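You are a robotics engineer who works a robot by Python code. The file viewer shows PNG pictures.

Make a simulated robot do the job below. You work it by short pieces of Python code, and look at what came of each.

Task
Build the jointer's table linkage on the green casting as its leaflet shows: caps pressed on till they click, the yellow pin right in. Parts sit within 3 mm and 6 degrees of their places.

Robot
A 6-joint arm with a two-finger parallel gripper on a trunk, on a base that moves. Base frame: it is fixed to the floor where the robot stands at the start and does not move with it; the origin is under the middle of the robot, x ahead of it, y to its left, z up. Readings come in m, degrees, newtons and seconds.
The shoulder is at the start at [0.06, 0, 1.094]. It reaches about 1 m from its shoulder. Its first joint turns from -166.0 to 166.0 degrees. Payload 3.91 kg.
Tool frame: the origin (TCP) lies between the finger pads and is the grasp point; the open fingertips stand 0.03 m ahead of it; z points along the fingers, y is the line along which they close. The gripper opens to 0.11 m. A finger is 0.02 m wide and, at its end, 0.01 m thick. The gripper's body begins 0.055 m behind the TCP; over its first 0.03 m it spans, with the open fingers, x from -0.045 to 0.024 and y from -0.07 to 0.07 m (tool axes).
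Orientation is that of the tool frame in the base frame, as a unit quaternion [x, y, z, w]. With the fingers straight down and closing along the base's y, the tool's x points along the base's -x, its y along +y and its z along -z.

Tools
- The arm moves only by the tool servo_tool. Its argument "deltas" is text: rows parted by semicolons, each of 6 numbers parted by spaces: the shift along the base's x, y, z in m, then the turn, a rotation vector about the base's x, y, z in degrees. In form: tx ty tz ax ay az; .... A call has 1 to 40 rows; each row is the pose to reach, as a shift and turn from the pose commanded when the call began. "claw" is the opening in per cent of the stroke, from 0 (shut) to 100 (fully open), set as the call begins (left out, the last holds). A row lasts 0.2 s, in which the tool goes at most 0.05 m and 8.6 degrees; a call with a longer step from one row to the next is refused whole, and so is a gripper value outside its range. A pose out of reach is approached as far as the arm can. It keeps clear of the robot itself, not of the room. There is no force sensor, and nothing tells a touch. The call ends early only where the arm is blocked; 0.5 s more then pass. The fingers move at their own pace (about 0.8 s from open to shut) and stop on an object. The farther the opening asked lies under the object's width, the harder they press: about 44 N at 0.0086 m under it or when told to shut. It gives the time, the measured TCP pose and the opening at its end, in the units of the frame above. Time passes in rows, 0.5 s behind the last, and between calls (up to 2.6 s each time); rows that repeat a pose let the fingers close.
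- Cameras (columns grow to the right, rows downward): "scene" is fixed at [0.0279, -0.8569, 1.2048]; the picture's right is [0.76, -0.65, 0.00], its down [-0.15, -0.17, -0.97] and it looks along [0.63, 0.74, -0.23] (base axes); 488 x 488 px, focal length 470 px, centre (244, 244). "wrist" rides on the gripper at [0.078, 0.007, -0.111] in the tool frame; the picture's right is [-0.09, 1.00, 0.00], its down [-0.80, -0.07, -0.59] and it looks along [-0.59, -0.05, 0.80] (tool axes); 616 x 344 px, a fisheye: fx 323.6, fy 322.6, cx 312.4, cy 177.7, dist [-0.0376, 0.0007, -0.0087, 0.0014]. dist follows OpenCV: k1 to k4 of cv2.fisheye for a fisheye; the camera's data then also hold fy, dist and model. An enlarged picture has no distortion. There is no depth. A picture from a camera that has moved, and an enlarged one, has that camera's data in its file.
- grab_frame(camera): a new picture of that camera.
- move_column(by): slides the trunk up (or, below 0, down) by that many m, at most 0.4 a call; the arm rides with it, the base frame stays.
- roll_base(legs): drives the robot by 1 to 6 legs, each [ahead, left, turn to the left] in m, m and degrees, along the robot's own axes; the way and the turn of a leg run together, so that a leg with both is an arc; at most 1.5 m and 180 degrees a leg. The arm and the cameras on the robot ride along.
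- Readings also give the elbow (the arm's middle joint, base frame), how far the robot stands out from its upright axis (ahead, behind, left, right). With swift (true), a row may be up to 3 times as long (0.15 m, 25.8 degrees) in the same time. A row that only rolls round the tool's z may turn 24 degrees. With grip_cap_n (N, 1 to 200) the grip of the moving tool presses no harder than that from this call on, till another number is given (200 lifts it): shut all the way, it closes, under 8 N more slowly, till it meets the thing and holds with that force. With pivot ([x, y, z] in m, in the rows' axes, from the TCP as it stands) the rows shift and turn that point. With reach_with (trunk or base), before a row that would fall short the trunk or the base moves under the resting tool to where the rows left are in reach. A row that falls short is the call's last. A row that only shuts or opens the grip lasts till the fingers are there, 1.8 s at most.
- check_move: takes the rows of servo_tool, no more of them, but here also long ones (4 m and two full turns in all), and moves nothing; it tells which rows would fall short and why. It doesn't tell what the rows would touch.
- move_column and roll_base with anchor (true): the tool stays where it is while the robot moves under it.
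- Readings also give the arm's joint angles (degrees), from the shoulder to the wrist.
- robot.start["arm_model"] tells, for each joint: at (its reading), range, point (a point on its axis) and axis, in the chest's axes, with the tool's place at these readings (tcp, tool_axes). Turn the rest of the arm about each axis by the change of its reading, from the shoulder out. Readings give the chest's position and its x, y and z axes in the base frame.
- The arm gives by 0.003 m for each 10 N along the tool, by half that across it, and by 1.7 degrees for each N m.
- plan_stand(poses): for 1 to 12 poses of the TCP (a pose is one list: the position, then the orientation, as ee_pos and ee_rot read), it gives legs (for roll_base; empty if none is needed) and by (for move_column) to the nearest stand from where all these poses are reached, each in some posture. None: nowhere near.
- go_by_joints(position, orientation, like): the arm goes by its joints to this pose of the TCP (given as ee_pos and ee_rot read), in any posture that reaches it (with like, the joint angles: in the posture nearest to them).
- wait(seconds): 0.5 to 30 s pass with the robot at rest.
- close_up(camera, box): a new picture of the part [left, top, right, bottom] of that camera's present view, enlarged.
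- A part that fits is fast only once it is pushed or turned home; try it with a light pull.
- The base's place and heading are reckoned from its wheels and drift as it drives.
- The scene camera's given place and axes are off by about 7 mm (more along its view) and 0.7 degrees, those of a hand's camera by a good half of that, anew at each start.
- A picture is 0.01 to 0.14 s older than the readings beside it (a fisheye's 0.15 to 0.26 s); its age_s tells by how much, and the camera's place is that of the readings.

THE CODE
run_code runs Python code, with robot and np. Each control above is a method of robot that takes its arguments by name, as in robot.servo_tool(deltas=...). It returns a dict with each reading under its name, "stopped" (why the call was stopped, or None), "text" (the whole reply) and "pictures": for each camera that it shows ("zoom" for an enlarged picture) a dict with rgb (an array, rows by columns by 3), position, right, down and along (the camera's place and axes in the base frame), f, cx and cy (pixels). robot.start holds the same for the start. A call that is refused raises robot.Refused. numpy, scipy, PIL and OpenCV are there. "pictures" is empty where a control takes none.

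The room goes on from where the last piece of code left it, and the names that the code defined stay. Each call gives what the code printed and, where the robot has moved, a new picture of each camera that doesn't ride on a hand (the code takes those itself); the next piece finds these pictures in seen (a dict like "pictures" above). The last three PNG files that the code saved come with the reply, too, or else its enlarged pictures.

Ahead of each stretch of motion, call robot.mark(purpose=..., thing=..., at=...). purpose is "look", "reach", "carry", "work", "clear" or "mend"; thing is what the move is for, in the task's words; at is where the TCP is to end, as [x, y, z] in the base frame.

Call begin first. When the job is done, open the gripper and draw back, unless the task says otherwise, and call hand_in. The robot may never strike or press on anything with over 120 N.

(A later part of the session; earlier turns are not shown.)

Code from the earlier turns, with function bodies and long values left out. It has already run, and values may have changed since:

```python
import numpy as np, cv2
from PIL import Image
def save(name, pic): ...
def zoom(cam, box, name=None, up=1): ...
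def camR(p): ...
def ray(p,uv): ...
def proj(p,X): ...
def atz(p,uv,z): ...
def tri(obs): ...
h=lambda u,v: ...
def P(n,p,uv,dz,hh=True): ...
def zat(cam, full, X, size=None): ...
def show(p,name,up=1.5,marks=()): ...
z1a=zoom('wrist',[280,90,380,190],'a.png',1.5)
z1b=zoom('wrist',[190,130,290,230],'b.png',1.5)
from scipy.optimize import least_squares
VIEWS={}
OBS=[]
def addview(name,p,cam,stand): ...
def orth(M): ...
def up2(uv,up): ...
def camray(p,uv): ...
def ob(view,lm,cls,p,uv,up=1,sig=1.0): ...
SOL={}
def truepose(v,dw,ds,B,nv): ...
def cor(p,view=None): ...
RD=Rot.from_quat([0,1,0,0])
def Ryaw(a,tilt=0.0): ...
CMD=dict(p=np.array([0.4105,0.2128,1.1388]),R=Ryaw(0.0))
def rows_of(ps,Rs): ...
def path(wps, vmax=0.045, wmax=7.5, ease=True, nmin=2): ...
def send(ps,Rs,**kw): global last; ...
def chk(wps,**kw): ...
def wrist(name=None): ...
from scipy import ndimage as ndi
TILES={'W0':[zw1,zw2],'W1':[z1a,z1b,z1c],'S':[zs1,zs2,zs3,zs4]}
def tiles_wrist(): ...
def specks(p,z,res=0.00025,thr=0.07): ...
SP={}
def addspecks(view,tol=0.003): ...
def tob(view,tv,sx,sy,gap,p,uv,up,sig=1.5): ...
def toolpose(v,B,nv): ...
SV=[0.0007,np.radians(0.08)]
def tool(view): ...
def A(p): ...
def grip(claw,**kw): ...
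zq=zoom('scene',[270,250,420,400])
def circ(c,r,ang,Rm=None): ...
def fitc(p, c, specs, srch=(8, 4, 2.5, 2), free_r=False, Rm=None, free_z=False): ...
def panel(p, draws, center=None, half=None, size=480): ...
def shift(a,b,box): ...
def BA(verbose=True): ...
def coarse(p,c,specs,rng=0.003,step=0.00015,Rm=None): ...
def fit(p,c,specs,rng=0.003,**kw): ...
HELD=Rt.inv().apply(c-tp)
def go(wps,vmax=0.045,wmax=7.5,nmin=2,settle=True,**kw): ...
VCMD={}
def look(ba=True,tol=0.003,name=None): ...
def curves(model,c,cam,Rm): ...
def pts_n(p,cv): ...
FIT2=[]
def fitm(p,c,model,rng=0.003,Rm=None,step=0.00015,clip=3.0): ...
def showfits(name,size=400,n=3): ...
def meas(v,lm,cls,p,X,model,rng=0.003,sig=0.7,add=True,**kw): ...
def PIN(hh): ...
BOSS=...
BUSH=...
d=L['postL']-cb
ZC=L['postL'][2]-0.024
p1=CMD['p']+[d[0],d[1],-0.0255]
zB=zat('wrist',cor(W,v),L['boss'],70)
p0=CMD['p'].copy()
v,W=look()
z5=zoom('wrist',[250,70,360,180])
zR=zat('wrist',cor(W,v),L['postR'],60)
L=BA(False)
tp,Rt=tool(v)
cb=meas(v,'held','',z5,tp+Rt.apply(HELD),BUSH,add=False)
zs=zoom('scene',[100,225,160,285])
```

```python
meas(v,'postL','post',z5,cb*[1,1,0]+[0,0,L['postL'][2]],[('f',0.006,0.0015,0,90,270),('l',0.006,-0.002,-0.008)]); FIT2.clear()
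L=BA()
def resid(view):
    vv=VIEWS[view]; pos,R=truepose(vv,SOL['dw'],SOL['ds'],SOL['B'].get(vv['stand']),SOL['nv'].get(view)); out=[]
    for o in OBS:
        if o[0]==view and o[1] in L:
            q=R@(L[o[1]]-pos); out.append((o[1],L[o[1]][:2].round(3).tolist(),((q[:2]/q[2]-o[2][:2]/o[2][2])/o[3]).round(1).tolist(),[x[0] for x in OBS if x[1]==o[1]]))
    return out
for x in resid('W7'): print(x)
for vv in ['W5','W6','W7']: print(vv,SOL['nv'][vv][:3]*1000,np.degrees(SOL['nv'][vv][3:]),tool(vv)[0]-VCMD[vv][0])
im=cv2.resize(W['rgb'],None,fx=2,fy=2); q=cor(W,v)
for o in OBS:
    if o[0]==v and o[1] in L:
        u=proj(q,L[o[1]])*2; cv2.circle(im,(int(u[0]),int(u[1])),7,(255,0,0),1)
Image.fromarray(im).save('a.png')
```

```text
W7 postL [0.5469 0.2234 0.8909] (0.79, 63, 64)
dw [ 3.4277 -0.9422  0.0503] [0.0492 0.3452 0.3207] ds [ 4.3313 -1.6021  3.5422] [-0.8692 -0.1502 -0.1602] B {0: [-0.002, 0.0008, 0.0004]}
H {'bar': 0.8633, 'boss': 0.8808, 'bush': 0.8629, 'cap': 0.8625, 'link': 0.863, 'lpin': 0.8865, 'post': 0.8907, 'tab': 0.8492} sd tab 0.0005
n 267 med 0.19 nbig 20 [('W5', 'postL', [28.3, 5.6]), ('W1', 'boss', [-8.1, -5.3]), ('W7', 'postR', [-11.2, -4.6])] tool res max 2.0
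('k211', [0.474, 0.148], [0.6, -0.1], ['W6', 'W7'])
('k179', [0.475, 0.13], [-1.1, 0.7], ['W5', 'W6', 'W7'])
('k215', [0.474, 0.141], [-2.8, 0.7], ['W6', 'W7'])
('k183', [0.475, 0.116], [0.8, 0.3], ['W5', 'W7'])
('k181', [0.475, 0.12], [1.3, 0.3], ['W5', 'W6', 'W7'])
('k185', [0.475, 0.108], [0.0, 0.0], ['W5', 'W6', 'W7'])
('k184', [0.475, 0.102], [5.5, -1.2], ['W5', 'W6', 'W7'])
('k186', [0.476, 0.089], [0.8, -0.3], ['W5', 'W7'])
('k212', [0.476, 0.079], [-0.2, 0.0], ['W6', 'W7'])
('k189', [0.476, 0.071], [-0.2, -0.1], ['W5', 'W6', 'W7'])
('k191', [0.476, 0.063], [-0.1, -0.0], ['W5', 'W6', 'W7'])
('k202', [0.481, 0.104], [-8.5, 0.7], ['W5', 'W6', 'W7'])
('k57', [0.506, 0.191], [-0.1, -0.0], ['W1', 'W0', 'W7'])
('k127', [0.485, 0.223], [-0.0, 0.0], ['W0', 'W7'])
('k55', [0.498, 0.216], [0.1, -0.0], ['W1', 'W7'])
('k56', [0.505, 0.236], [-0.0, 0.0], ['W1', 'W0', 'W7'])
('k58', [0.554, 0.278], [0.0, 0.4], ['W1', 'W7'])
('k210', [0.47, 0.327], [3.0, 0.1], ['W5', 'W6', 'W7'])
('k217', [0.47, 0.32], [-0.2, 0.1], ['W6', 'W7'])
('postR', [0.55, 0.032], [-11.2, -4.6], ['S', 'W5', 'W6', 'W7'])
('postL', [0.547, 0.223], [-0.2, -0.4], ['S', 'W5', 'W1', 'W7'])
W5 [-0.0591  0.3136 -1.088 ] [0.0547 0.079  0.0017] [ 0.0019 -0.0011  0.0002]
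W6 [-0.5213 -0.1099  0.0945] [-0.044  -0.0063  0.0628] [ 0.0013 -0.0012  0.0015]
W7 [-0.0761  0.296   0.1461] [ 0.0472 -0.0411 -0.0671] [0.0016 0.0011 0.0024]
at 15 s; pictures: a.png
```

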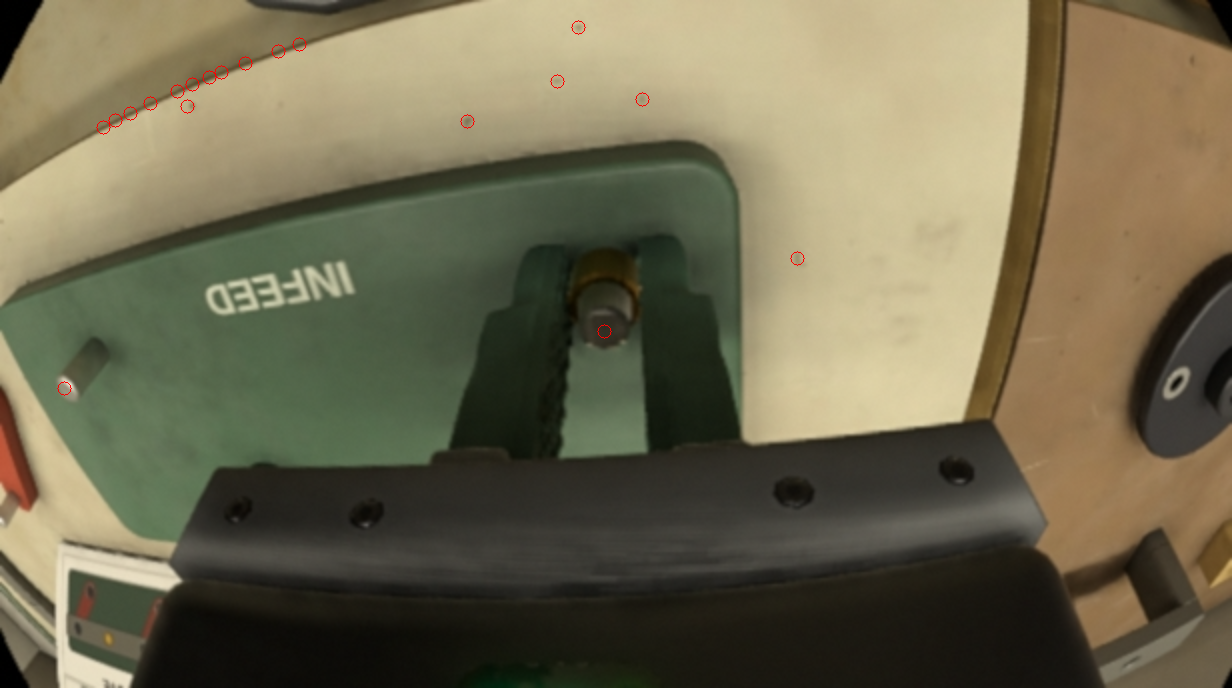

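```python
DET={}
def detect(view):
    z=SOL['H']['tab']; out=[]; Xs=[]
    for p in TILES[view]:
        q=cor(p,view)
        for X in specks(q,z):
            dist=np.linalg.norm(X-q['position'])
            if dist>1.0 or X[0]<0.479-0.027*X[1]+0.007 or X[1]>0.335 or X[1]<-0.475+0.027*(X[0]-0.49)+0.008: continue
            if Xs and np.linalg.norm(np.array(Xs)-X,axis=1).min()<0.001: continue
            Xs.append(X); out.append((camray(p,proj(q,X)),max(1.0/p['f'],0.00015/dist)))
    DET[view]=out
def match(view,tol=0.003):
    OBS[:]=[o for o in OBS if not (o[0]==view and o[1].startswith('k'))]
    vv=VIEWS[view]; pos,R=truepose(vv,SOL['dw'],SOL['ds'],SOL['B'].get(vv['stand']),SOL['nv'].get(view))
    if not DET[view]: return 0
    D=np.array([d[0] for d in DET[view]])@R; X=(pos+D*((SOL['H']['tab']-pos[2])/D[:,2])[:,None])[:,:2]
    ks=list(SP); n=0; used=set(); sh=np.zeros(2)
    if ks:
        Y=np.array([SP[k] for k in ks]); dv=(Y[None]-X[:,None]).reshape(-1,2); dv=dv[np.linalg.norm(dv,axis=1)<tol*2.5]
        if len(dv)>=3:
            sc=(np.linalg.norm(dv[None]-dv[:,None],axis=2)<0.0012).sum(1)
            if sc.max()>=3: sh=dv[np.linalg.norm(dv-dv[sc.argmax()],axis=1)<0.0012].mean(0)
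    for x,d in zip(X+sh,DET[view]):
        nm=None
        if ks:
            dd=np.linalg.norm(Y-x,axis=1)
            if dd.min()<tol*0.75: nm=ks[int(dd.argmin())]; n+=1
        if nm is None: nm='k%d'%len(SP); SP[nm]=x
        if nm in used: continue
        used.add(nm); OBS.append((view,nm,d[0],d[1]))
    return n,len(X),(sh*1000).round(1)
def addspecks(view,tol=0.003): detect(view); return match(view,tol)
def rematch(order=None):
    OBS[:]=[o for o in OBS if not o[1].startswith('k')]; SP.clear()
    for vv in (order or list(DET)): match(vv)
for vv in ['W2','W4','W3','W1','W7','W6','W5','W0','S']: detect(vv)
for it in range(2):
    rematch(); L=BA(it==1)
for vv in ['W5','W6','W7']: print(vv,SOL['nv'][vv][:3]*1000,np.degrees(SOL['nv'][vv][3:]),tool(vv)[0]-VCMD[vv][0],[ (x[0],x[2]) for x in resid(vv)])
for k in ['postL','postR','boss','bushA']: print(k,L[k])
```

```text
dw [ 3.4504 -0.6799 -0.0677] [0.1375 0.3399 0.3038] ds [ 5.2584 -1.4173  3.0299] [-0.8537 -0.2082 -0.1139] B {0: [-0.0012, -0.0007, 0.0005]}
H {'bar': 0.8632, 'boss': 0.8808, 'bush': 0.8629, 'cap': 0.8624, 'link': 0.8631, 'lpin': 0.8865, 'post': 0.8912, 'tab': 0.8493} sd tab 0.0004
n 229 med 0.18 nbig 1 [] tool res max 2.0
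W5 [-0.2889  1.3049 -0.5166] [ 0.0825  0.0037 -0.0065] [ 0.0018 -0.0001  0.0009] [('postL', [0.2, -0.1]), ('postR', [0.1, 0.3]), ('boss', [-0.2, -0.2]), ('k66', [0.1, -0.3]), ('k64', [0.1, -0.2]), ('k65', [0.0, -0.0]), ('k67', [0.0, -0.1]), ('k68', [0.1, 0.3]), ('k69', [0.1, 0.4])]
W6 [-0.6023  0.8362  0.8469] [ 0.0103 -0.0147  0.0482] [ 0.0012 -0.0002  0.0022] [('postR', [-0.0, -0.2]), ('boss', [0.2, 0.4]), ('k66', [-0.0, -0.1]), ('k64', [-0.0, -0.2]), ('k65', [-0.0, -0.2]), ('k68', [0.0, 0.1]), ('k69', [0.1, 0.1])]
W7 [-0.0152 -0.9708 -0.5057] [ 0.0032 -0.0169 -0.0792] [ 0.0016 -0.0003  0.0017] [('postR', [-0.1, -0.2]), ('postL', [-0.2, -0.3]), ('k66', [-0.0, 0.2]), ('k146', [0.0, 0.0]), ('k64', [0.1, 0.2]), ('k65', [0.1, 0.2]), ('k67', [0.1, 0.3])]
postL [0.5461 0.2221 0.8912]
postR [0.5503 0.0324 0.8912]
boss [0.6184 0.0888 0.8808]
bushA [ 0.5198 -0.3457  0.8629]
at 15 s; pictures: none, as the robot has not moved
```

```python
SV[0]=0.0008
robot.mark(purpose='clear', thing='brass bush', at=(CMD['p']+[0,0,0.045]).tolist())
grip(40)
OFF=np.array([0.0008,0.0003,0.0003])
tgt=np.r_[L['bushA'][:2],0.8825]; p0=CMD['p'].copy()
robot.mark(purpose='reach', thing='brass bush', at=tgt.tolist())
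go([(p0+[0,0,0.035],None),(p0+[0,-0.05,0.07],None),([0.53,-0.22,0.965],None),(A(tgt)+[0,0.004,0.04],None),(A(tgt),None)])
v,W=look(); L=BA(False)
z=zoom('wrist',[250,80,360,190]); 
tp,Rt=tool(v); print('tool',tp,tp-CMD['p'])
cb=meas(v,'bushA','bush',z,L['bushA'],BUSH); print(Rt.inv().apply(cb-tp))
showfits('a.png')
zs=zoom('scene',[100,225,200,325]); show(zs,'c.png',1.5)
```

```text
t 15.3 cmd [0.5424 0.2225 0.8977] err mm [ 0.8 -1.4  0.7] rot [-0.23  0.11  0.  ] gap 0.0436 trunk [-0.509, 0.031] q [-56.2, 44.1, 0.0, 104.7, 0.1, 31.2, 56.0]
t 19.8 cmd [ 0.519  -0.346   0.8822] err mm [ 0.7 -0.3 -0.1] rot [-0.11  0.11  0.11] gap 0.0436 trunk [-0.509, 0.031] q [35.6, 44.1, 0.0, 112.0, -0.2, 23.9, -35.5]
W8 specks (11, 12, array([-2.3, -2.2]))
tool [ 0.5208 -0.346   0.8824] [ 0.0018 -0.      0.0002]
W8 bushA [ 0.5206 -0.3448  0.8633] (0.18, 144, 160)
[0.0001 0.0012 0.0191]
at 20 s; pictures: scene, a.png, c.png
```

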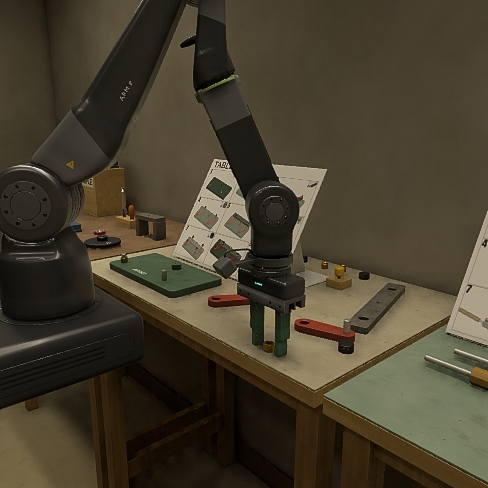

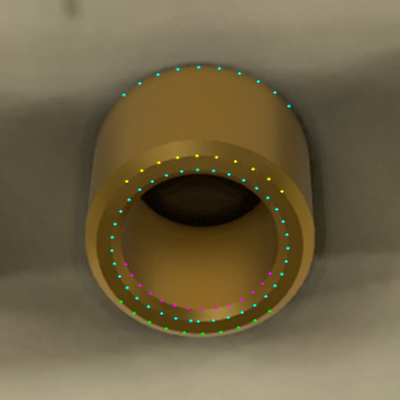

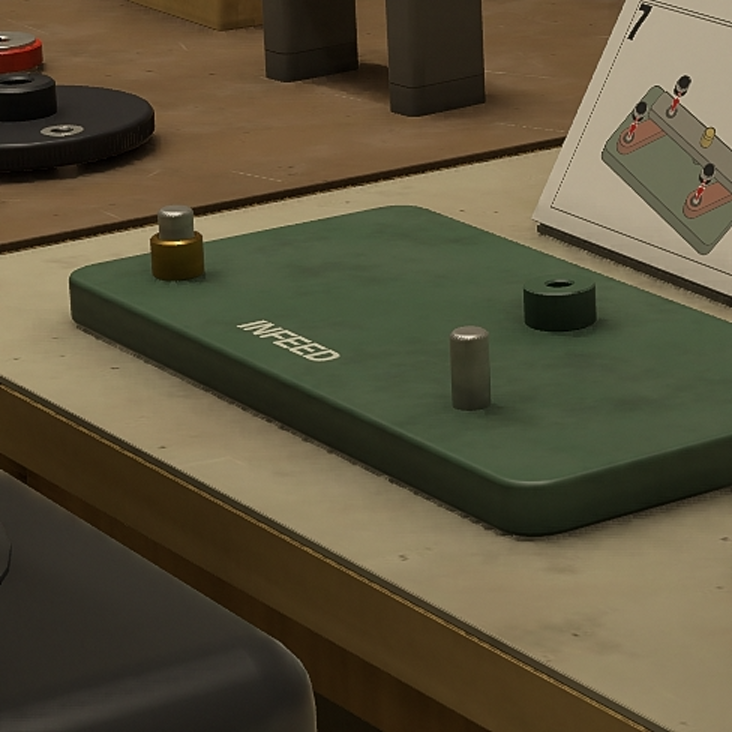

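```python
grip(0)
v,W=look(); L=BA(False); z=zoom('wrist',[250,80,360,190]); tp,Rt=tool(v)
cb=meas(v,'held','',z,L['bushA'],BUSH,add=False); HELD=Rt.inv().apply(cb-tp); print('held',HELD,'off',tp-CMD['p'])
OFF=np.array([0.0015,0.0,0.0008])
tgt=np.r_[L['postR'][:2]-RD.apply(HELD)[:2],L['postR'][2]+0.028+HELD[2]+0.0137]
robot.mark(purpose='carry', thing='brass bush', at=tgt.tolist())
p0=CMD['p'].copy()
go([(p0+[0,0.005,0.04],None),([0.535,-0.22,0.965],None),([0.548,-0.04,0.97],None),(A(tgt),None)])
v,W=look(name='b.png'); L=BA(False)
z5=zoom('wrist',[250,60,360,170])
meas(v,'postR','post',z5,L['postR'],PIN(0.0237)); zB=zat('wrist',cor(W,v),L['boss'],70); meas(v,'boss','boss',zB,L['boss'],BOSS,0.004)
L=BA()
tp,Rt=tool(v); print('tool',tp,tp-CMD['p'],np.degrees((Rt*RD.inv()).as_rotvec()))
cb=meas(v,'held','',z5,tp+Rt.apply(HELD),BUSH,add=False); print('held',Rt.inv().apply(cb-tp),'miss',L['postR']-cb)
showfits('a.png',300,4)
```

```text
t 21.0 cmd [ 0.519  -0.346   0.8822] err mm [ 1.  -0.2 -0.1] rot [0.   0.23 0.11] gap 0.0168 trunk [-0.509, 0.031] q [35.6, 44.1, 0.0, 111.9, -0.1, 24.2, -35.6]
W9 specks (11, 11, array([0.7, 1.1]))
W9 held [ 0.5206 -0.3449  0.8634] (0.19, 148, 160)
held [-0.0001 -0.      0.0195] off [0.0017 0.0011 0.0007]
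t 24.6 cmd [0.5489 0.0326 0.9518] err mm [ 0.2 -0.   1.5] rot [-0.11  0.    0.  ] gap 0.0168 trunk [-0.509, 0.031] q [-33.6, 28.9, 0.0, 121.2, 0.1, 29.8, 33.5]
W10 specks (16, 25, array([-0.2,  0.4]))
W10 postR [0.5501 0.0319 0.8915] (0.22, 70, 96)
W10 boss [0.6181 0.0883 0.8812] (0.54, 141, 188)
dw [ 3.5358 -0.8417  0.0019] [0.0848 0.3088 0.3022] ds [ 5.4513 -2.51    3.6447] [-0.895  -0.2168 -0.1241] B {0: [-0.0007, -0.0013, 0.0014]}
H {'bar': 0.8636, 'boss': 0.8809, 'bush': 0.8635, 'cap': 0.8628, 'link': 0.8635, 'lpin': 0.8868, 'post': 0.8913, 'tab': 0.8497} sd tab 0.0004
n 273 med 0.17 nbig 1 [] tool res max 1.9
tool [0.5489 0.0333 0.9524] [0.0001 0.0007 0.0005] [ 0.0571  0.0249 -0.0902]
W10 held [0.5491 0.0333 0.9329] (0.2, 134, 160)
held [-0.0002 -0.0001  0.0195] miss [ 0.0012 -0.0012 -0.0416]
at 25 s; pictures: scene, b.png, a.png
```

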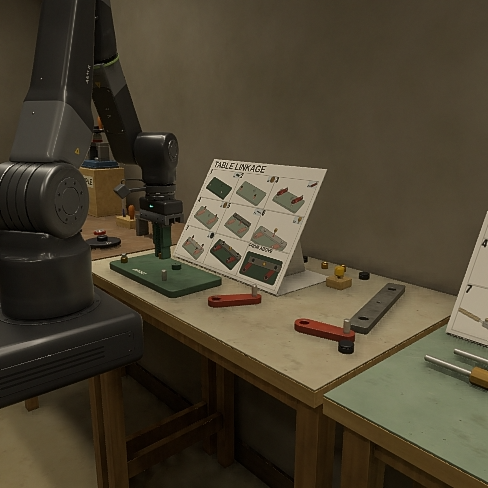

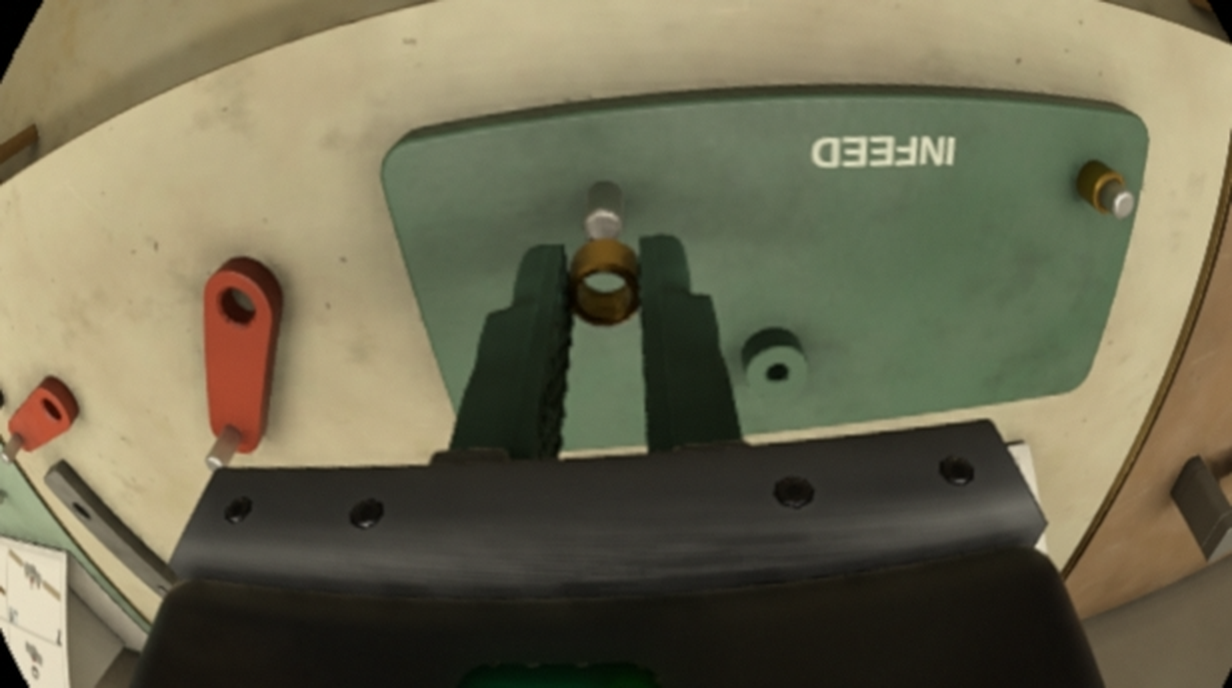

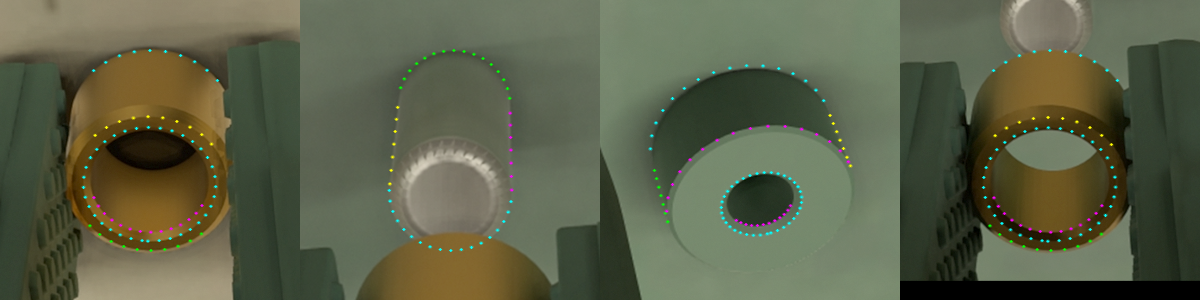

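```python
LHOLE=[('c',0.0107,0,-180,180),('c',0.0092,-0.0015,120,240)]
zh=zat('wrist',cor(W,v),L['L1hole'],70); meas(v,'L1hole','link',zh,L['L1hole'],LHOLE)
zp=zat('wrist',cor(W,v),L['L1pin'],60); meas(v,'L1pin','lpin',zp,L['L1pin'],PIN(0.0235),0.004)
zl=zat('wrist',cor(W,v),L['postL'],60); meas(v,'postL','post',zl,L['postL'],[('f',0.006,0.0015,0,90,270),('l',0.006,-0.002,-0.008)],0.002)
showfits('a.png',300,4)
d=L['postR']-cb; p0=CMD['p'].copy()
robot.mark(purpose='carry', thing='brass bush', at=(tp+[d[0],d[1],-0.052]).tolist())
def descend(dxy,zs,**kw):
    p0=CMD['p'].copy(); ps=[]
    for i,z in enumerate(zs):
        k=min(1,(i+1)/2); ps.append(p0+[dxy[0]*k,dxy[1]*k,-z])
    return send(ps,[CMD['R']]*len(ps),**kw)
descend(d,[0.008,0.018,0.024,0.028,0.032,0.038,0.045,0.050,0.0525,0.053,0.053])
v,W=look(); L=BA(False); z5=zoom('wrist',[250,70,360,180]); show(z5,'b.png',1)
tp,Rt=tool(v); print('tool',tp,tp-CMD['p'],np.degrees((Rt*RD.inv()).as_rotvec()))
cb=meas(v,'held','',z5,tp+Rt.apply(HELD),BUSH,add=False); print('held',Rt.inv().apply(cb-tp),'miss',L['postR']-cb); FIT2.clear()
```

```text
W10 L1hole [ 0.5777 -0.1268  0.8635] (0.3, 90, 96)
W10 L1pin [ 0.6472 -0.1661  0.8868] (0.3, 73, 96)
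W10 postL [0.5463 0.2222 0.8913] (0.2, 62, 64)
t 26.9 cmd [0.5501 0.0314 0.8988] err mm [-0.1  0.8  1.4] rot [-0.11  0.    0.11] gap 0.0168 trunk [-0.509, 0.031] q [-33.4, 38.5, 0.0, 122.1, 0.1, 19.4, 33.3]
W11 specks (7, 7, array([ 0.4, -0.6]))
tool [0.5504 0.0321 0.9007] [0.0003 0.0007 0.0019] [ 0.0308  0.0538 -0.0762]
W11 held [0.5506 0.032  0.8812] (0.24, 91, 160)
held [-0.0002 -0.      0.0195] miss [-0.0004  0.0002  0.0102]
at 27 s; pictures: scene, a.png, b.png
```

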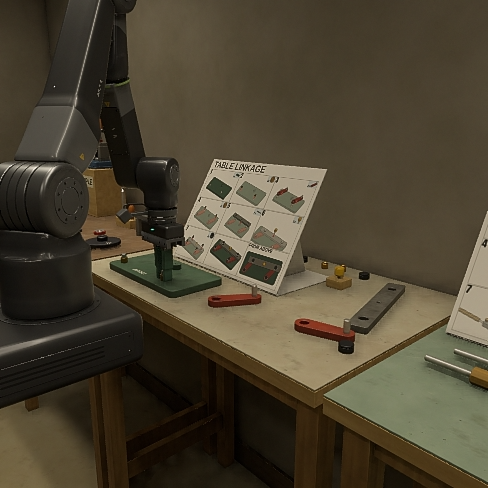

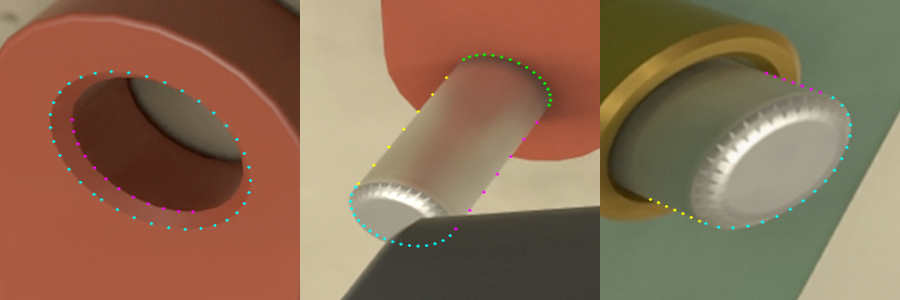

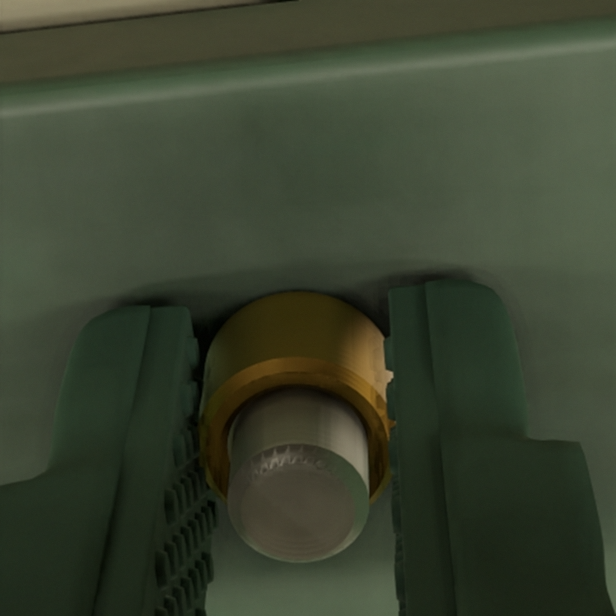

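```python
L=BA(False)
lv=L['boss'][:2]-(L['postL'][:2]+L['postR'][:2])/2; print('link vec',lv,np.linalg.norm(lv),np.degrees(np.arctan2(lv[1],lv[0])),'posts',np.linalg.norm(L['postL']-L['postR']))
u=L['L1pin'][:2]-L['L1hole'][:2]; print(np.linalg.norm(u)); u/=np.linalg.norm(u); ang=np.degrees(np.arctan2(u[1],u[0])); print(ang)
robot.mark(purpose='clear', thing='brass bush', at=(CMD['p']+[0,0,0.04]).tolist())
grip(46)
OFF=np.array([0.0008,0.0007,0.0005])
tgt=np.r_[L['L1hole'][:2]+0.035*u,0.8828]; p0=CMD['p'].copy()
robot.mark(purpose='reach', thing='red link', at=tgt.tolist())
go([(p0+[0,0,0.032],None),(p0+[0.015,-0.05,0.055],Ryaw(-10)),(A(tgt)+[-0.002,0.006,0.042],Ryaw(ang)),(A(tgt),Ryaw(ang))])
v,W=look(name='b.png'); L=BA(False)
tp,Rt=tool(v); print('tool',tp,tp-CMD['p'],np.degrees((Rt*RD.inv()).as_rotvec()))
zh=zat('wrist',cor(W,v),L['L1hole'],100); ch=meas(v,'L1hole','link',zh,L['L1hole'],LHOLE); print(Rt.inv().apply(ch-tp))
showfits('a.png',400)
```

```text
link vec [ 0.0701 -0.0385] 0.0799843037153078 -28.762497978063248 posts 0.18990758080891817
0.07979046965327355
-29.453879809941938
t 27.7 cmd [0.5501 0.0314 0.8988] err mm [-0.3  0.6  0.4] rot [-0.11  0.    0.11] gap 0.0506 trunk [-0.509, 0.031] q [-33.3, 38.7, 0.0, 122.1, 0.1, 19.2, 33.1]
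t 30.5 cmd [ 0.6071 -0.1443  0.8823] err mm [ 1.5  0.8 -0.3] rot [-0.08  0.14  0.02] gap 0.0506 trunk [-0.509, 0.031] q [-0.2, 43.4, 0.0, 115.0, 0.0, 21.7, 29.7]
W12 specks (13, 41, array([-4.4, -1.7]))
tool [ 0.6088 -0.1441  0.8811] [ 0.0017  0.0002 -0.0012] [ -0.1385   0.193  -29.5609]
W12 L1hole [ 0.5771 -0.1253  0.8639] (0.41, 71, 96)
[0.0368 0.0008 0.0172]
at 31 s; pictures: scene, b.png, a.png
```

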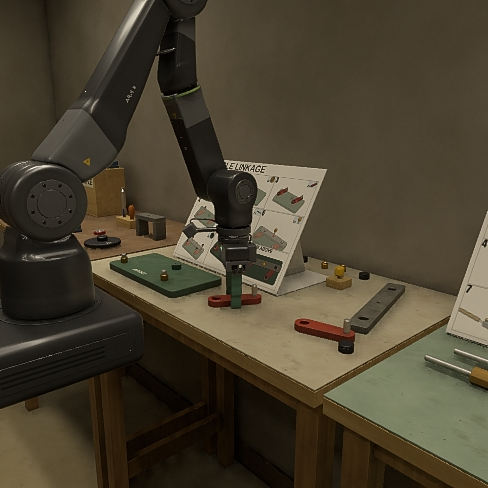

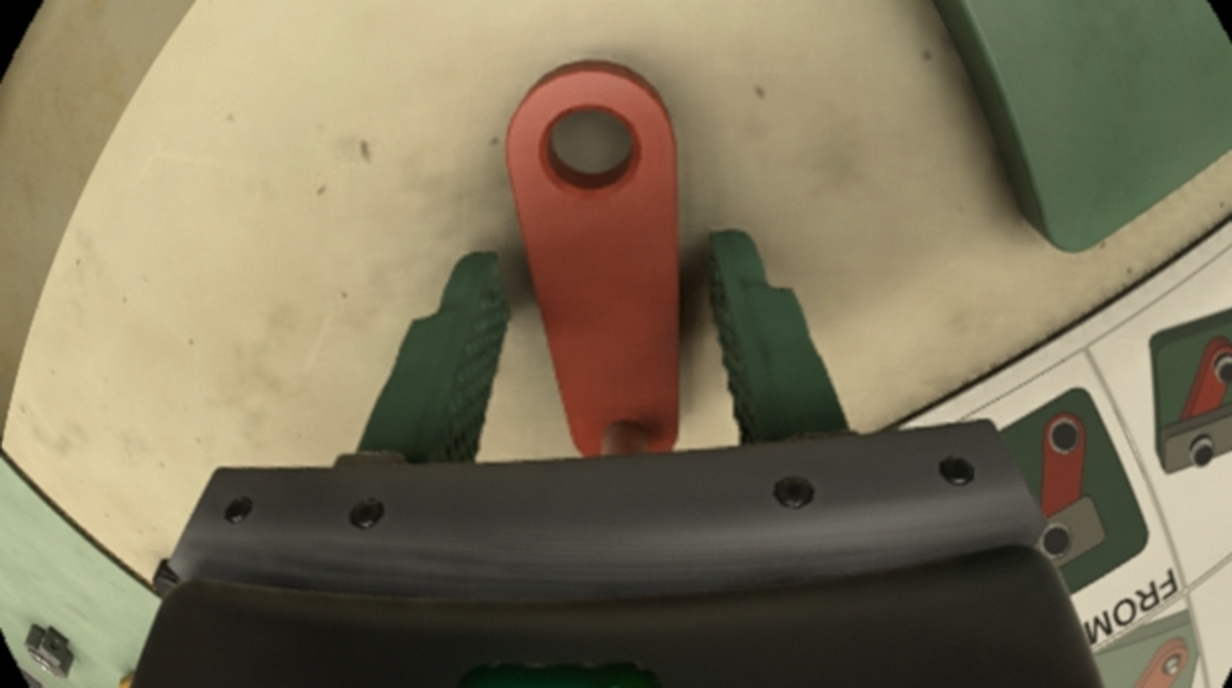

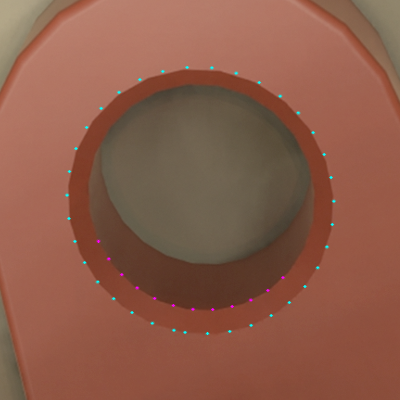

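```python
LEAF=dict(x0=0.700,y0=-0.19,y1=0.25)
def onleaf(o,X):
    # does the sight line from o to X pass the leaflet's plane inside its outline?
    n=np.array([np.cos(np.radians(29)),0,-np.sin(np.radians(29))]); p0=np.array([0.695,0,0.85]); d=X-o
    t=np.dot(p0-o,n)/np.dot(d,n); Q=o+t*d
    return (0<t<1.0 and LEAF['y0']<Q[1]<LEAF['y1'] and Q[2]<1.135) or (0.69<X[0]<0.905 and LEAF['y0']<X[1]<LEAF['y1'])
def detect(view):
    z=SOL['H']['tab']; out=[]; Xs=[]
    for p in TILES[view]:
        q=cor(p,view)
        for X in specks(q,z):
            dist=np.linalg.norm(X-q['position'])
            if dist>1.0 or X[0]<0.479-0.027*X[1]+0.007 or X[1]>0.335 or X[1]<-0.475+0.027*(X[0]-0.49)+0.008 or onleaf(q['position'],X): continue
            if Xs and np.linalg.norm(np.array(Xs)-X,axis=1).min()<0.001: continue
            Xs.append(X); out.append((camray(p,proj(q,X)),max(1.0/p['f'],0.00015/dist)))
    DET[view]=out
SOL['nv'][v]=np.zeros(6)
for vv in list(DET): detect(vv)
rematch(); L=BA()
print([(x[0],x[2]) for x in resid(v)]); tp,Rt=tool(v); print('tool',tp,tp-CMD['p'],SOL['nv'][v][:3]*1000,np.degrees(SOL['nv'][v][3:]))
grip(0)
v,W=look(); L=BA(False); tp,Rt=tool(v); print('tool',tp,tp-CMD['p'],np.degrees((Rt*RD.inv()).as_rotvec()))
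zh=zat('wrist',cor(W,v),L['L1hole'],100); ch=meas(v,'held','',zh,L['L1hole'],LHOLE,add=False); HELD=Rt.inv().apply(ch-tp); print(HELD)
zp=zoom('wrist',[260,150,360,240]); show(zp,'b.png',1.2)
PINB=[('c',0.006,0,-85,85),('l',0.006,0.001,0.004)]
cp=meas(v,'held','',zp,ch+Rt.apply([-0.08,0,0]),PINB,add=False); HELD2=Rt.inv().apply(cp-tp); print(HELD2)
showfits('a.png',400)
```

```text
dw [ 3.509  -0.9174  0.0156] [0.0573 0.3221 0.2829] ds [ 5.3479 -3.4491  3.0597] [-0.922  -0.2106 -0.135 ] B {0: [-0.0008, -0.0015, 0.0016]}
H {'bar': 0.8639, 'boss': 0.8813, 'bush': 0.8638, 'cap': 0.8632, 'link': 0.864, 'lpin': 0.8873, 'post': 0.8916, 'tab': 0.8499} sd tab 0.0003
n 260 med 0.13 nbig 0 [] tool res max 1.9
[('L1hole', [0.1, -0.1]), ('k8', [0.0, -0.1]), ('k15', [-0.2, 0.2]), ('k17', [0.3, -0.0]), ('k10', [0.0, -0.1]), ('k24', [0.2, -0.3]), ('k11', [-0.0, -0.2]), ('k16', [-0.3, 0.2]), ('k18', [-0.3, 0.0]), ('k22', [-0.1, 0.2])]
tool [ 0.6091 -0.1447  0.8818] [ 0.0021 -0.0004 -0.0005] [-0.8896 -1.1424 -0.9845] [ 0.0332  0.0276 -0.0389]
t 31.6 cmd [ 0.6071 -0.1443  0.8823] err mm [ 0.9 -1.   0.5] rot [0.06 0.22 0.02] gap 0.0331 trunk [-0.509, 0.031] q [-0.2, 43.6, 0.0, 114.9, 0.1, 21.8, 29.6]
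W13 specks (10, 10, array([-1.8,  0.8]))
tool [ 0.6089 -0.1435  0.8817] [ 0.0018  0.0007 -0.0006] [ -0.0534   0.2891 -29.5739]
W13 held [ 0.5785 -0.1263  0.864 ] (0.41, 96, 96)
[0.0349 0.0001 0.0178]
W13 held [ 0.648  -0.1661  0.8637] (0.21, 57, 62)
[-0.0453 -0.0003  0.0178]
at 32 s; pictures: scene, b.png, a.png
```

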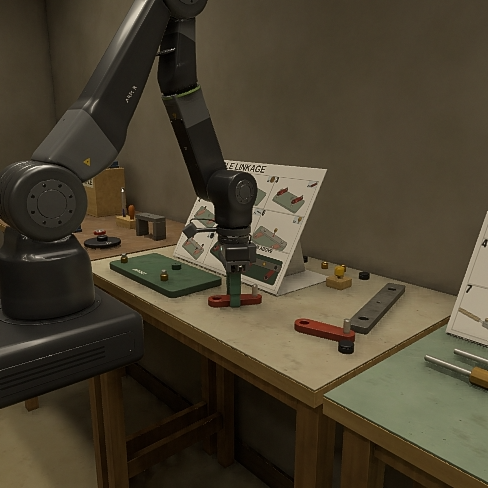

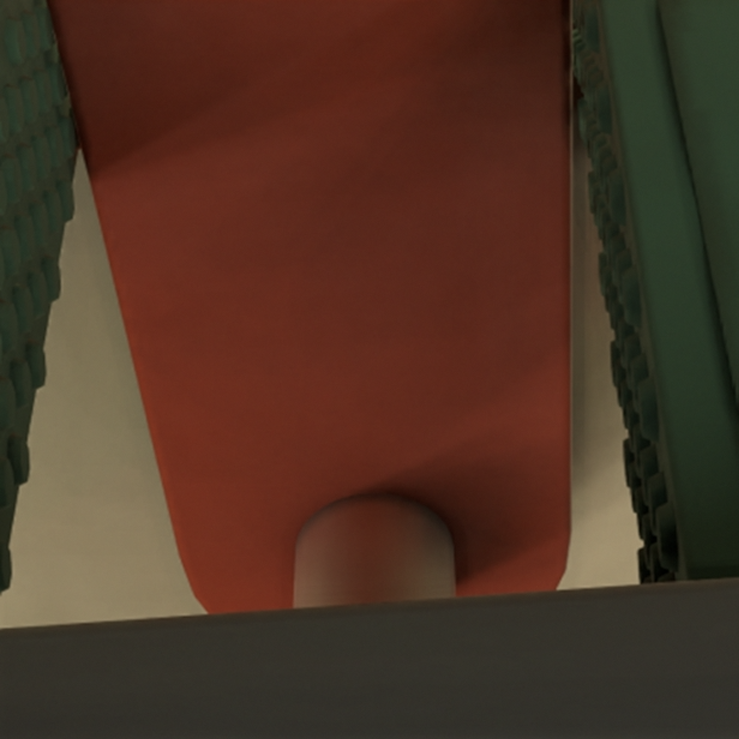

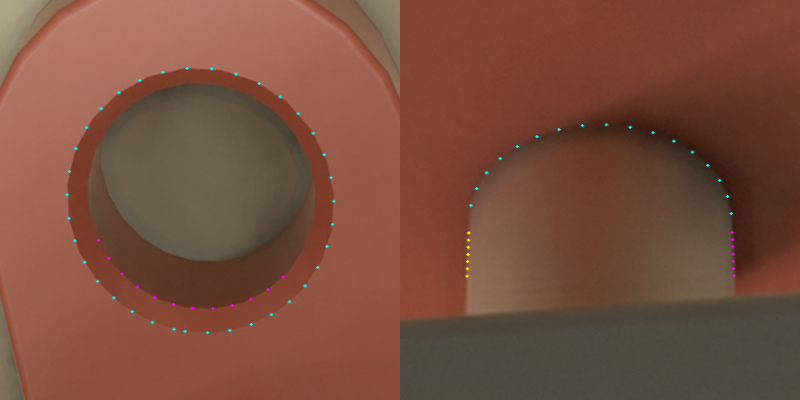

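```python
def linkang():
    lv=L['boss'][:2]-(L['postL'][:2]+L['postR'][:2])/2; return np.degrees(np.arctan2(lv[1],lv[0]))
hd=HELD2-HELD; yaw=linkang()-np.degrees(np.arctan2(hd[1],-hd[0]))+0.1; print(yaw)
OFF=np.array([0.0016,-0.0002,0.0008])
tgt=L['postL']+[0,0,0.006+0.014]-Ryaw(yaw).apply(HELD); print(tgt)
robot.mark(purpose='carry', thing='red link', at=tgt.tolist())
p0=CMD['p'].copy()
go([(p0+[0,0.003,0.04],None),([0.595,-0.06,0.96],None),([0.58,0.14,0.958],Ryaw(yaw)),(A(tgt),Ryaw(yaw))])
v,W=look(name='b.png'); L=BA(False)
zR=zat('wrist',cor(W,v),L['postR'],60); meas(v,'postR','post',zR,L['postR'],[('f',0.006,0.0015,0,90,270),('l',0.006,-0.002,-0.008)],0.002)
zB=zat('wrist',cor(W,v),L['boss'],70); meas(v,'boss','boss',zB,L['boss'],BOSS,0.003)
L=BA(); tp,Rt=tool(v); print('tool',tp,tp-CMD['p'],np.degrees((Rt*RD.inv()).as_rotvec()))
zh=zat('wrist',cor(W,v),tp+Rt.apply(HELD),100); ch=meas(v,'held','',zh,tp+Rt.apply(HELD),LHOLE,0.002,add=False); print(Rt.inv().apply(ch-tp),'miss',L['postL']-ch)
zp=zoom('wrist',[260,150,360,240]); cp=meas(v,'held','',zp,tp+Rt.apply(HELD2),PINB,0.002,add=False); print(Rt.inv().apply(cp-tp),'angle',np.degrees(np.arctan2(*(cp-ch)[1::-1])),linkang())
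meas(v,'postL','post',zh,L['postL'],[('f',0.006,0.0015,0,90,270)],0.0015,add=False)
showfits('a.png',400)
```

```text
-28.340697325391567
[0.5767 0.2055 0.9295]
t 35.0 cmd [0.5751 0.2057 0.9287] err mm [ 0.9  1.2 -0.9] rot [ 0.06  0.22 -0.15] gap 0.0331 trunk [-0.509, 0.031] q [-51.3, 40.7, 0.0, 102.5, 0.1, 36.8, 79.8]
W14 specks (8, 9, array([0.4, 1.3]))
W14 postR [0.5504 0.0322 0.8917] (0.35, 62, 64)
W14 boss [0.615  0.0869 0.8814] (0.37, 40, 188)
dw [ 3.4611 -0.9158  0.0243] [0.0603 0.3389 0.2739] ds [ 5.7408 -3.5115  3.2442] [-0.9219 -0.225  -0.1387] B {0: [-0.0007, -0.0018, 0.0016]}
H {'bar': 0.864, 'boss': 0.8814, 'bush': 0.8638, 'cap': 0.8632, 'link': 0.8641, 'lpin': 0.8874, 'post': 0.8917, 'tab': 0.85} sd tab 0.0003
n 285 med 0.12 nbig 1 [('W14', 'boss', [51.7, 15.3])] tool res max 1.9
tool [0.5754 0.2079 0.9285] [ 0.0003  0.0022 -0.0002] [ -0.0986   0.0994 -28.6469]
W14 held [0.5448 0.2246 0.9107] (0.59, 96, 96)
[0.0349 0.     0.0178] miss [ 0.0012 -0.0027 -0.019 ]
W14 held [0.6155 0.1856 0.9106] (0.42, 60, 62)
[-0.0459 -0.0003  0.0178] angle -28.902312099264446 -28.6889622156391
W14 postL [0.546  0.2218 0.8917] (0.2, 36, 36)
at 35 s; pictures: scene, b.png, a.png
```

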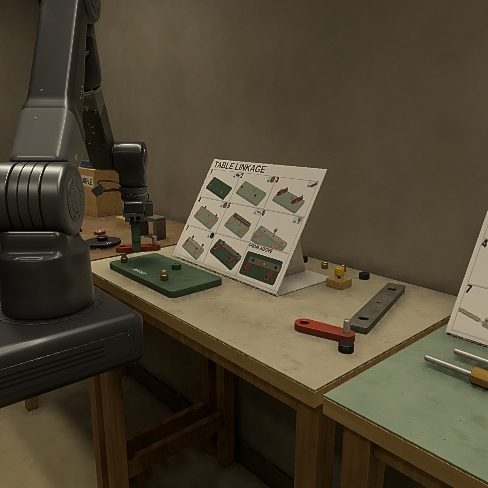

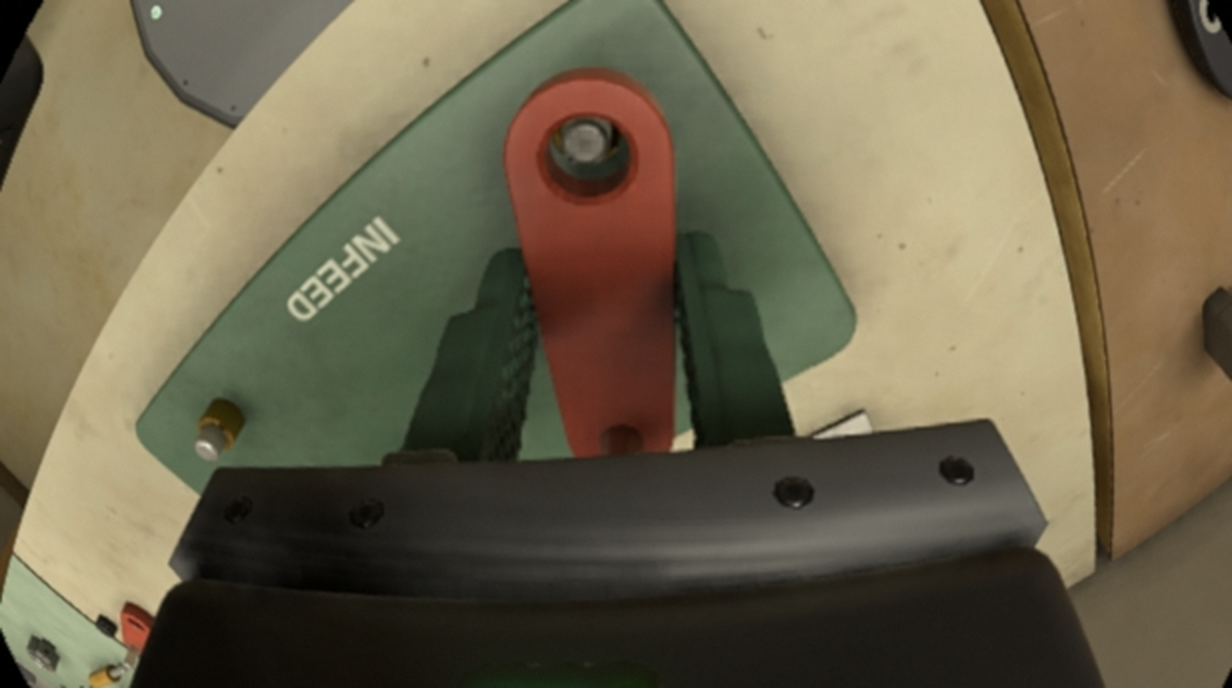

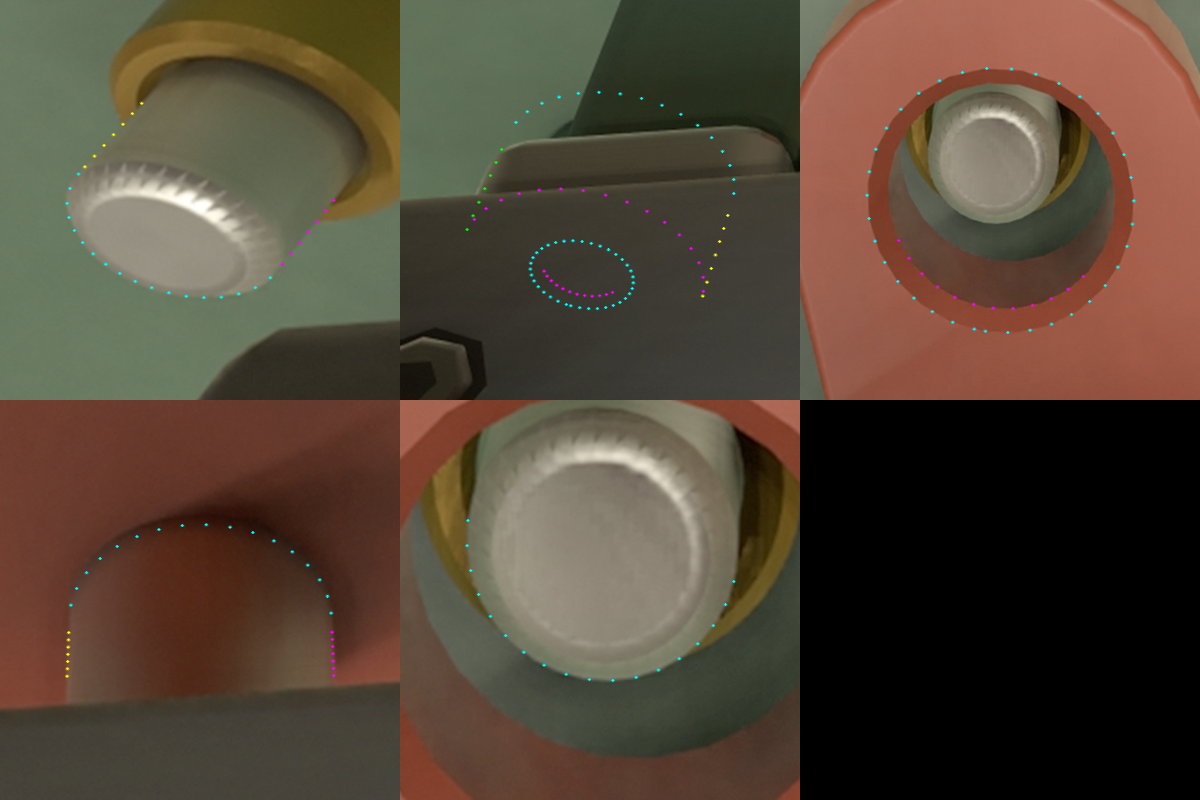

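```python
OBS[:]=[o for o in OBS if not (o[0]==v and o[1]=='boss')]
d=L['postL']-ch; p0=CMD['p'].copy(); yaw+=0.15
robot.mark(purpose='carry', thing='red link', at=(tp+[d[0],d[1],-0.029]).tolist())
ps=[p0+[d[0]*k,d[1]*k,-z] for k,z in [(0.7,0.001),(1,0.004),(1,0.009),(1,0.0125),(1,0.013),(1,0.013)]]
send(ps,[Ryaw(yaw)]*len(ps))
v,W=look(); L=BA(False); tp,Rt=tool(v); print('tool',tp,tp-CMD['p'],np.degrees((Rt*RD.inv()).as_rotvec()))
zh=zat('wrist',cor(W,v),tp+Rt.apply(HELD),100); ch=meas(v,'held','',zh,tp+Rt.apply(HELD),LHOLE,0.002,add=False); print(Rt.inv().apply(ch-tp),'miss',L['postL']-ch)
meas(v,'postL','post',zh,L['postL'],[('f',0.006,0.0015,0,90,270)],0.0015,add=False)
showfits('a.png',400)
```

```text
t 36.3 cmd [0.5763 0.203  0.9157] err mm [1.1 0.3 0.1] rot [-0.19  0.17  0.06] gap 0.0331 trunk [-0.509, 0.031] q [-50.8, 42.4, 0.0, 102.7, 0.1, 35.0, 78.7]
W15 specks (8, 9, array([ 1. , -0.7]))
tool [0.5775 0.2031 0.9165] [0.0013 0.0001 0.0008] [ -0.201    0.1391 -28.1327]
W15 held [0.5468 0.2196 0.8988] (0.6, 96, 96)
[0.0349 0.     0.0178] miss [-0.0008  0.0025 -0.0071]
W15 postL [0.5459 0.222  0.8916] (0.19, 34, 36)
at 36 s; pictures: scene, a.png
```

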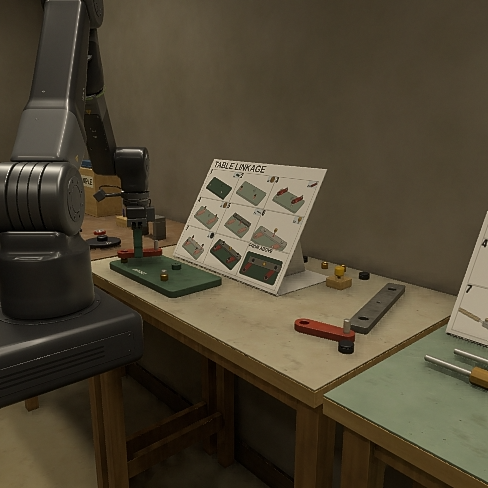

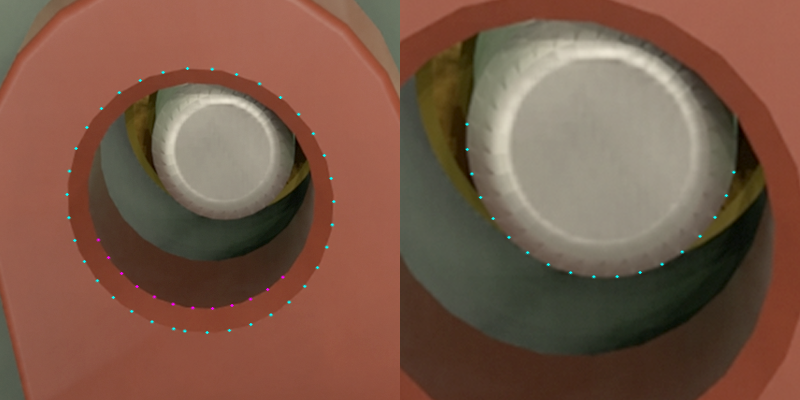

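```python
p0=CMD['p'].copy(); d=np.array([-0.0007,0.0022]); yaw-=0.2
ps=[p0+[d[0]*k,d[1]*k,-z] for k,z in [(0.4,0.0007),(0.75,0.0014),(0.95,0.002),(1,0.0022),(1,0.0022)]]
send(ps,[Ryaw(yaw)]*len(ps))
v,W=look(); L=BA(False); tp,Rt=tool(v); print('tool',tp,tp-CMD['p'],np.degrees((Rt*RD.inv()).as_rotvec()))
zh=zat('wrist',cor(W,v),tp+Rt.apply(HELD),100); ch=meas(v,'held','',zh,tp+Rt.apply(HELD),LHOLE,0.002,add=False); print(Rt.inv().apply(ch-tp),'miss',L['postL']-ch)
meas(v,'postL','post',zh,L['postL'],[('f',0.006,0.0015,0,90,270)],0.0015,add=False)
showfits('a.png',300)
```

```text
t 37.4 cmd [0.5756 0.2052 0.9135] err mm [0.9 0.5 0.2] rot [-0.28  0.31 -0.1 ] gap 0.0331 trunk [-0.509, 0.031] q [-50.9, 42.8, 0.0, 102.5, 0.2, 35.0, 79.3]
W16 specks (8, 8, array([ 0.2, -1.5]))
tool [0.577  0.2047 0.9143] [ 0.0014 -0.0005  0.0008] [ -0.2403   0.3048 -28.6525]
W16 held [0.5463 0.2214 0.8966] (0.59, 96, 96)
[0.0349 0.     0.0178] miss [-0.0004  0.0008 -0.005 ]
W16 postL [0.546  0.2221 0.8916] (0.19, 35, 36)
at 37 s; pictures: scene, a.png
```

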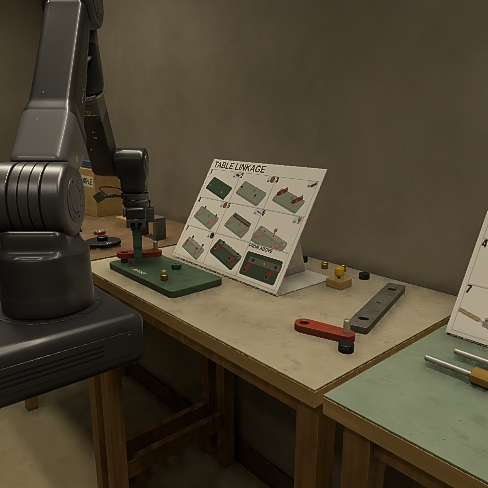

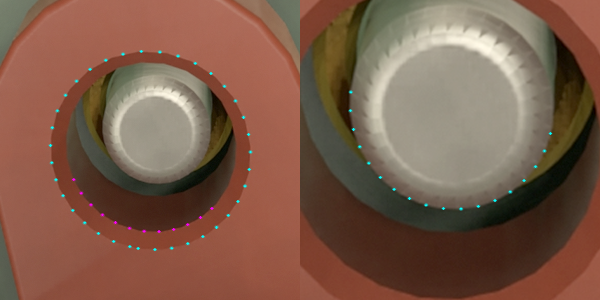

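```python
descend([-0.0003,0.0006],[0.001,0.003,0.006,0.010,0.0135,0.0155,0.016,0.016])
v,W=look(); L=BA(False); tp,Rt=tool(v); print('tool',tp,tp-CMD['p'],np.degrees((Rt*RD.inv()).as_rotvec()))
zh=zat('wrist',cor(W,v),tp+Rt.apply(HELD),100); ch=meas(v,'held','',zh,tp+Rt.apply(HELD),LHOLE[:1],0.002,add=False); print(Rt.inv().apply(ch-tp),'miss',L['postL']-ch)
zp=zoom('wrist',[260,150,360,240]); cp=meas(v,'held','',zp,tp+Rt.apply(HELD2),PINB,0.002,add=False); print(Rt.inv().apply(cp-tp),'angle',np.degrees(np.arctan2(*(cp-ch)[1::-1])),linkang())
showfits('a.png',400)
zs=zoom('scene',[105,225,175,295]); show(zs,'c.png',1.5)
zs9=zoom('scene',[285,290,365,370]); show(zs9,'b.png',1)
qs=cor(zs9); 
h2=atz(cor(zq),up2((223,468),2),SOL['H']['link']); p2=atz(cor(zq),up2((502,453),2),SOL['H']['lpin'])
print(h2,p2,fitm(qs,h2,LHOLE),fitm(qs,p2,PIN(0.0235))); FIT2.clear()
```

```text
t 39.1 cmd [0.5753 0.2058 0.8975] err mm [0.5 0.3 2.4] rot [-0.11  0.03 -0.1 ] gap 0.0331 trunk [-0.509, 0.031] q [-51.2, 44.7, 0.0, 102.7, 0.1, 32.7, 79.6]
W17 specks (7, 8, array([ 0.1, -1.3]))
tool [0.5759 0.2059 0.8996] [0.0007 0.0001 0.0021] [ -0.1057   0.1913 -28.6332]
W17 held [0.5454 0.2226 0.8819] (0.61, 70, 72)
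[0.0348 0.     0.0178] miss [ 0.0006 -0.0003  0.0097]
W17 held [0.6158 0.1837 0.8816] (0.23, 55, 62)
[-0.0457 -0.0003  0.0178] angle -28.870730117502134 -28.676759671641662
[ 0.6273 -0.3248  0.8639] [ 0.6504 -0.4014  0.8872] (array([ 0.6267, -0.3257,  0.8639]), (0.2, 96, 96)) (array([ 0.6501, -0.4019,  0.8872]), (0.4, 92, 96))
at 39 s; pictures: scene, a.png, c.png, b.png
```

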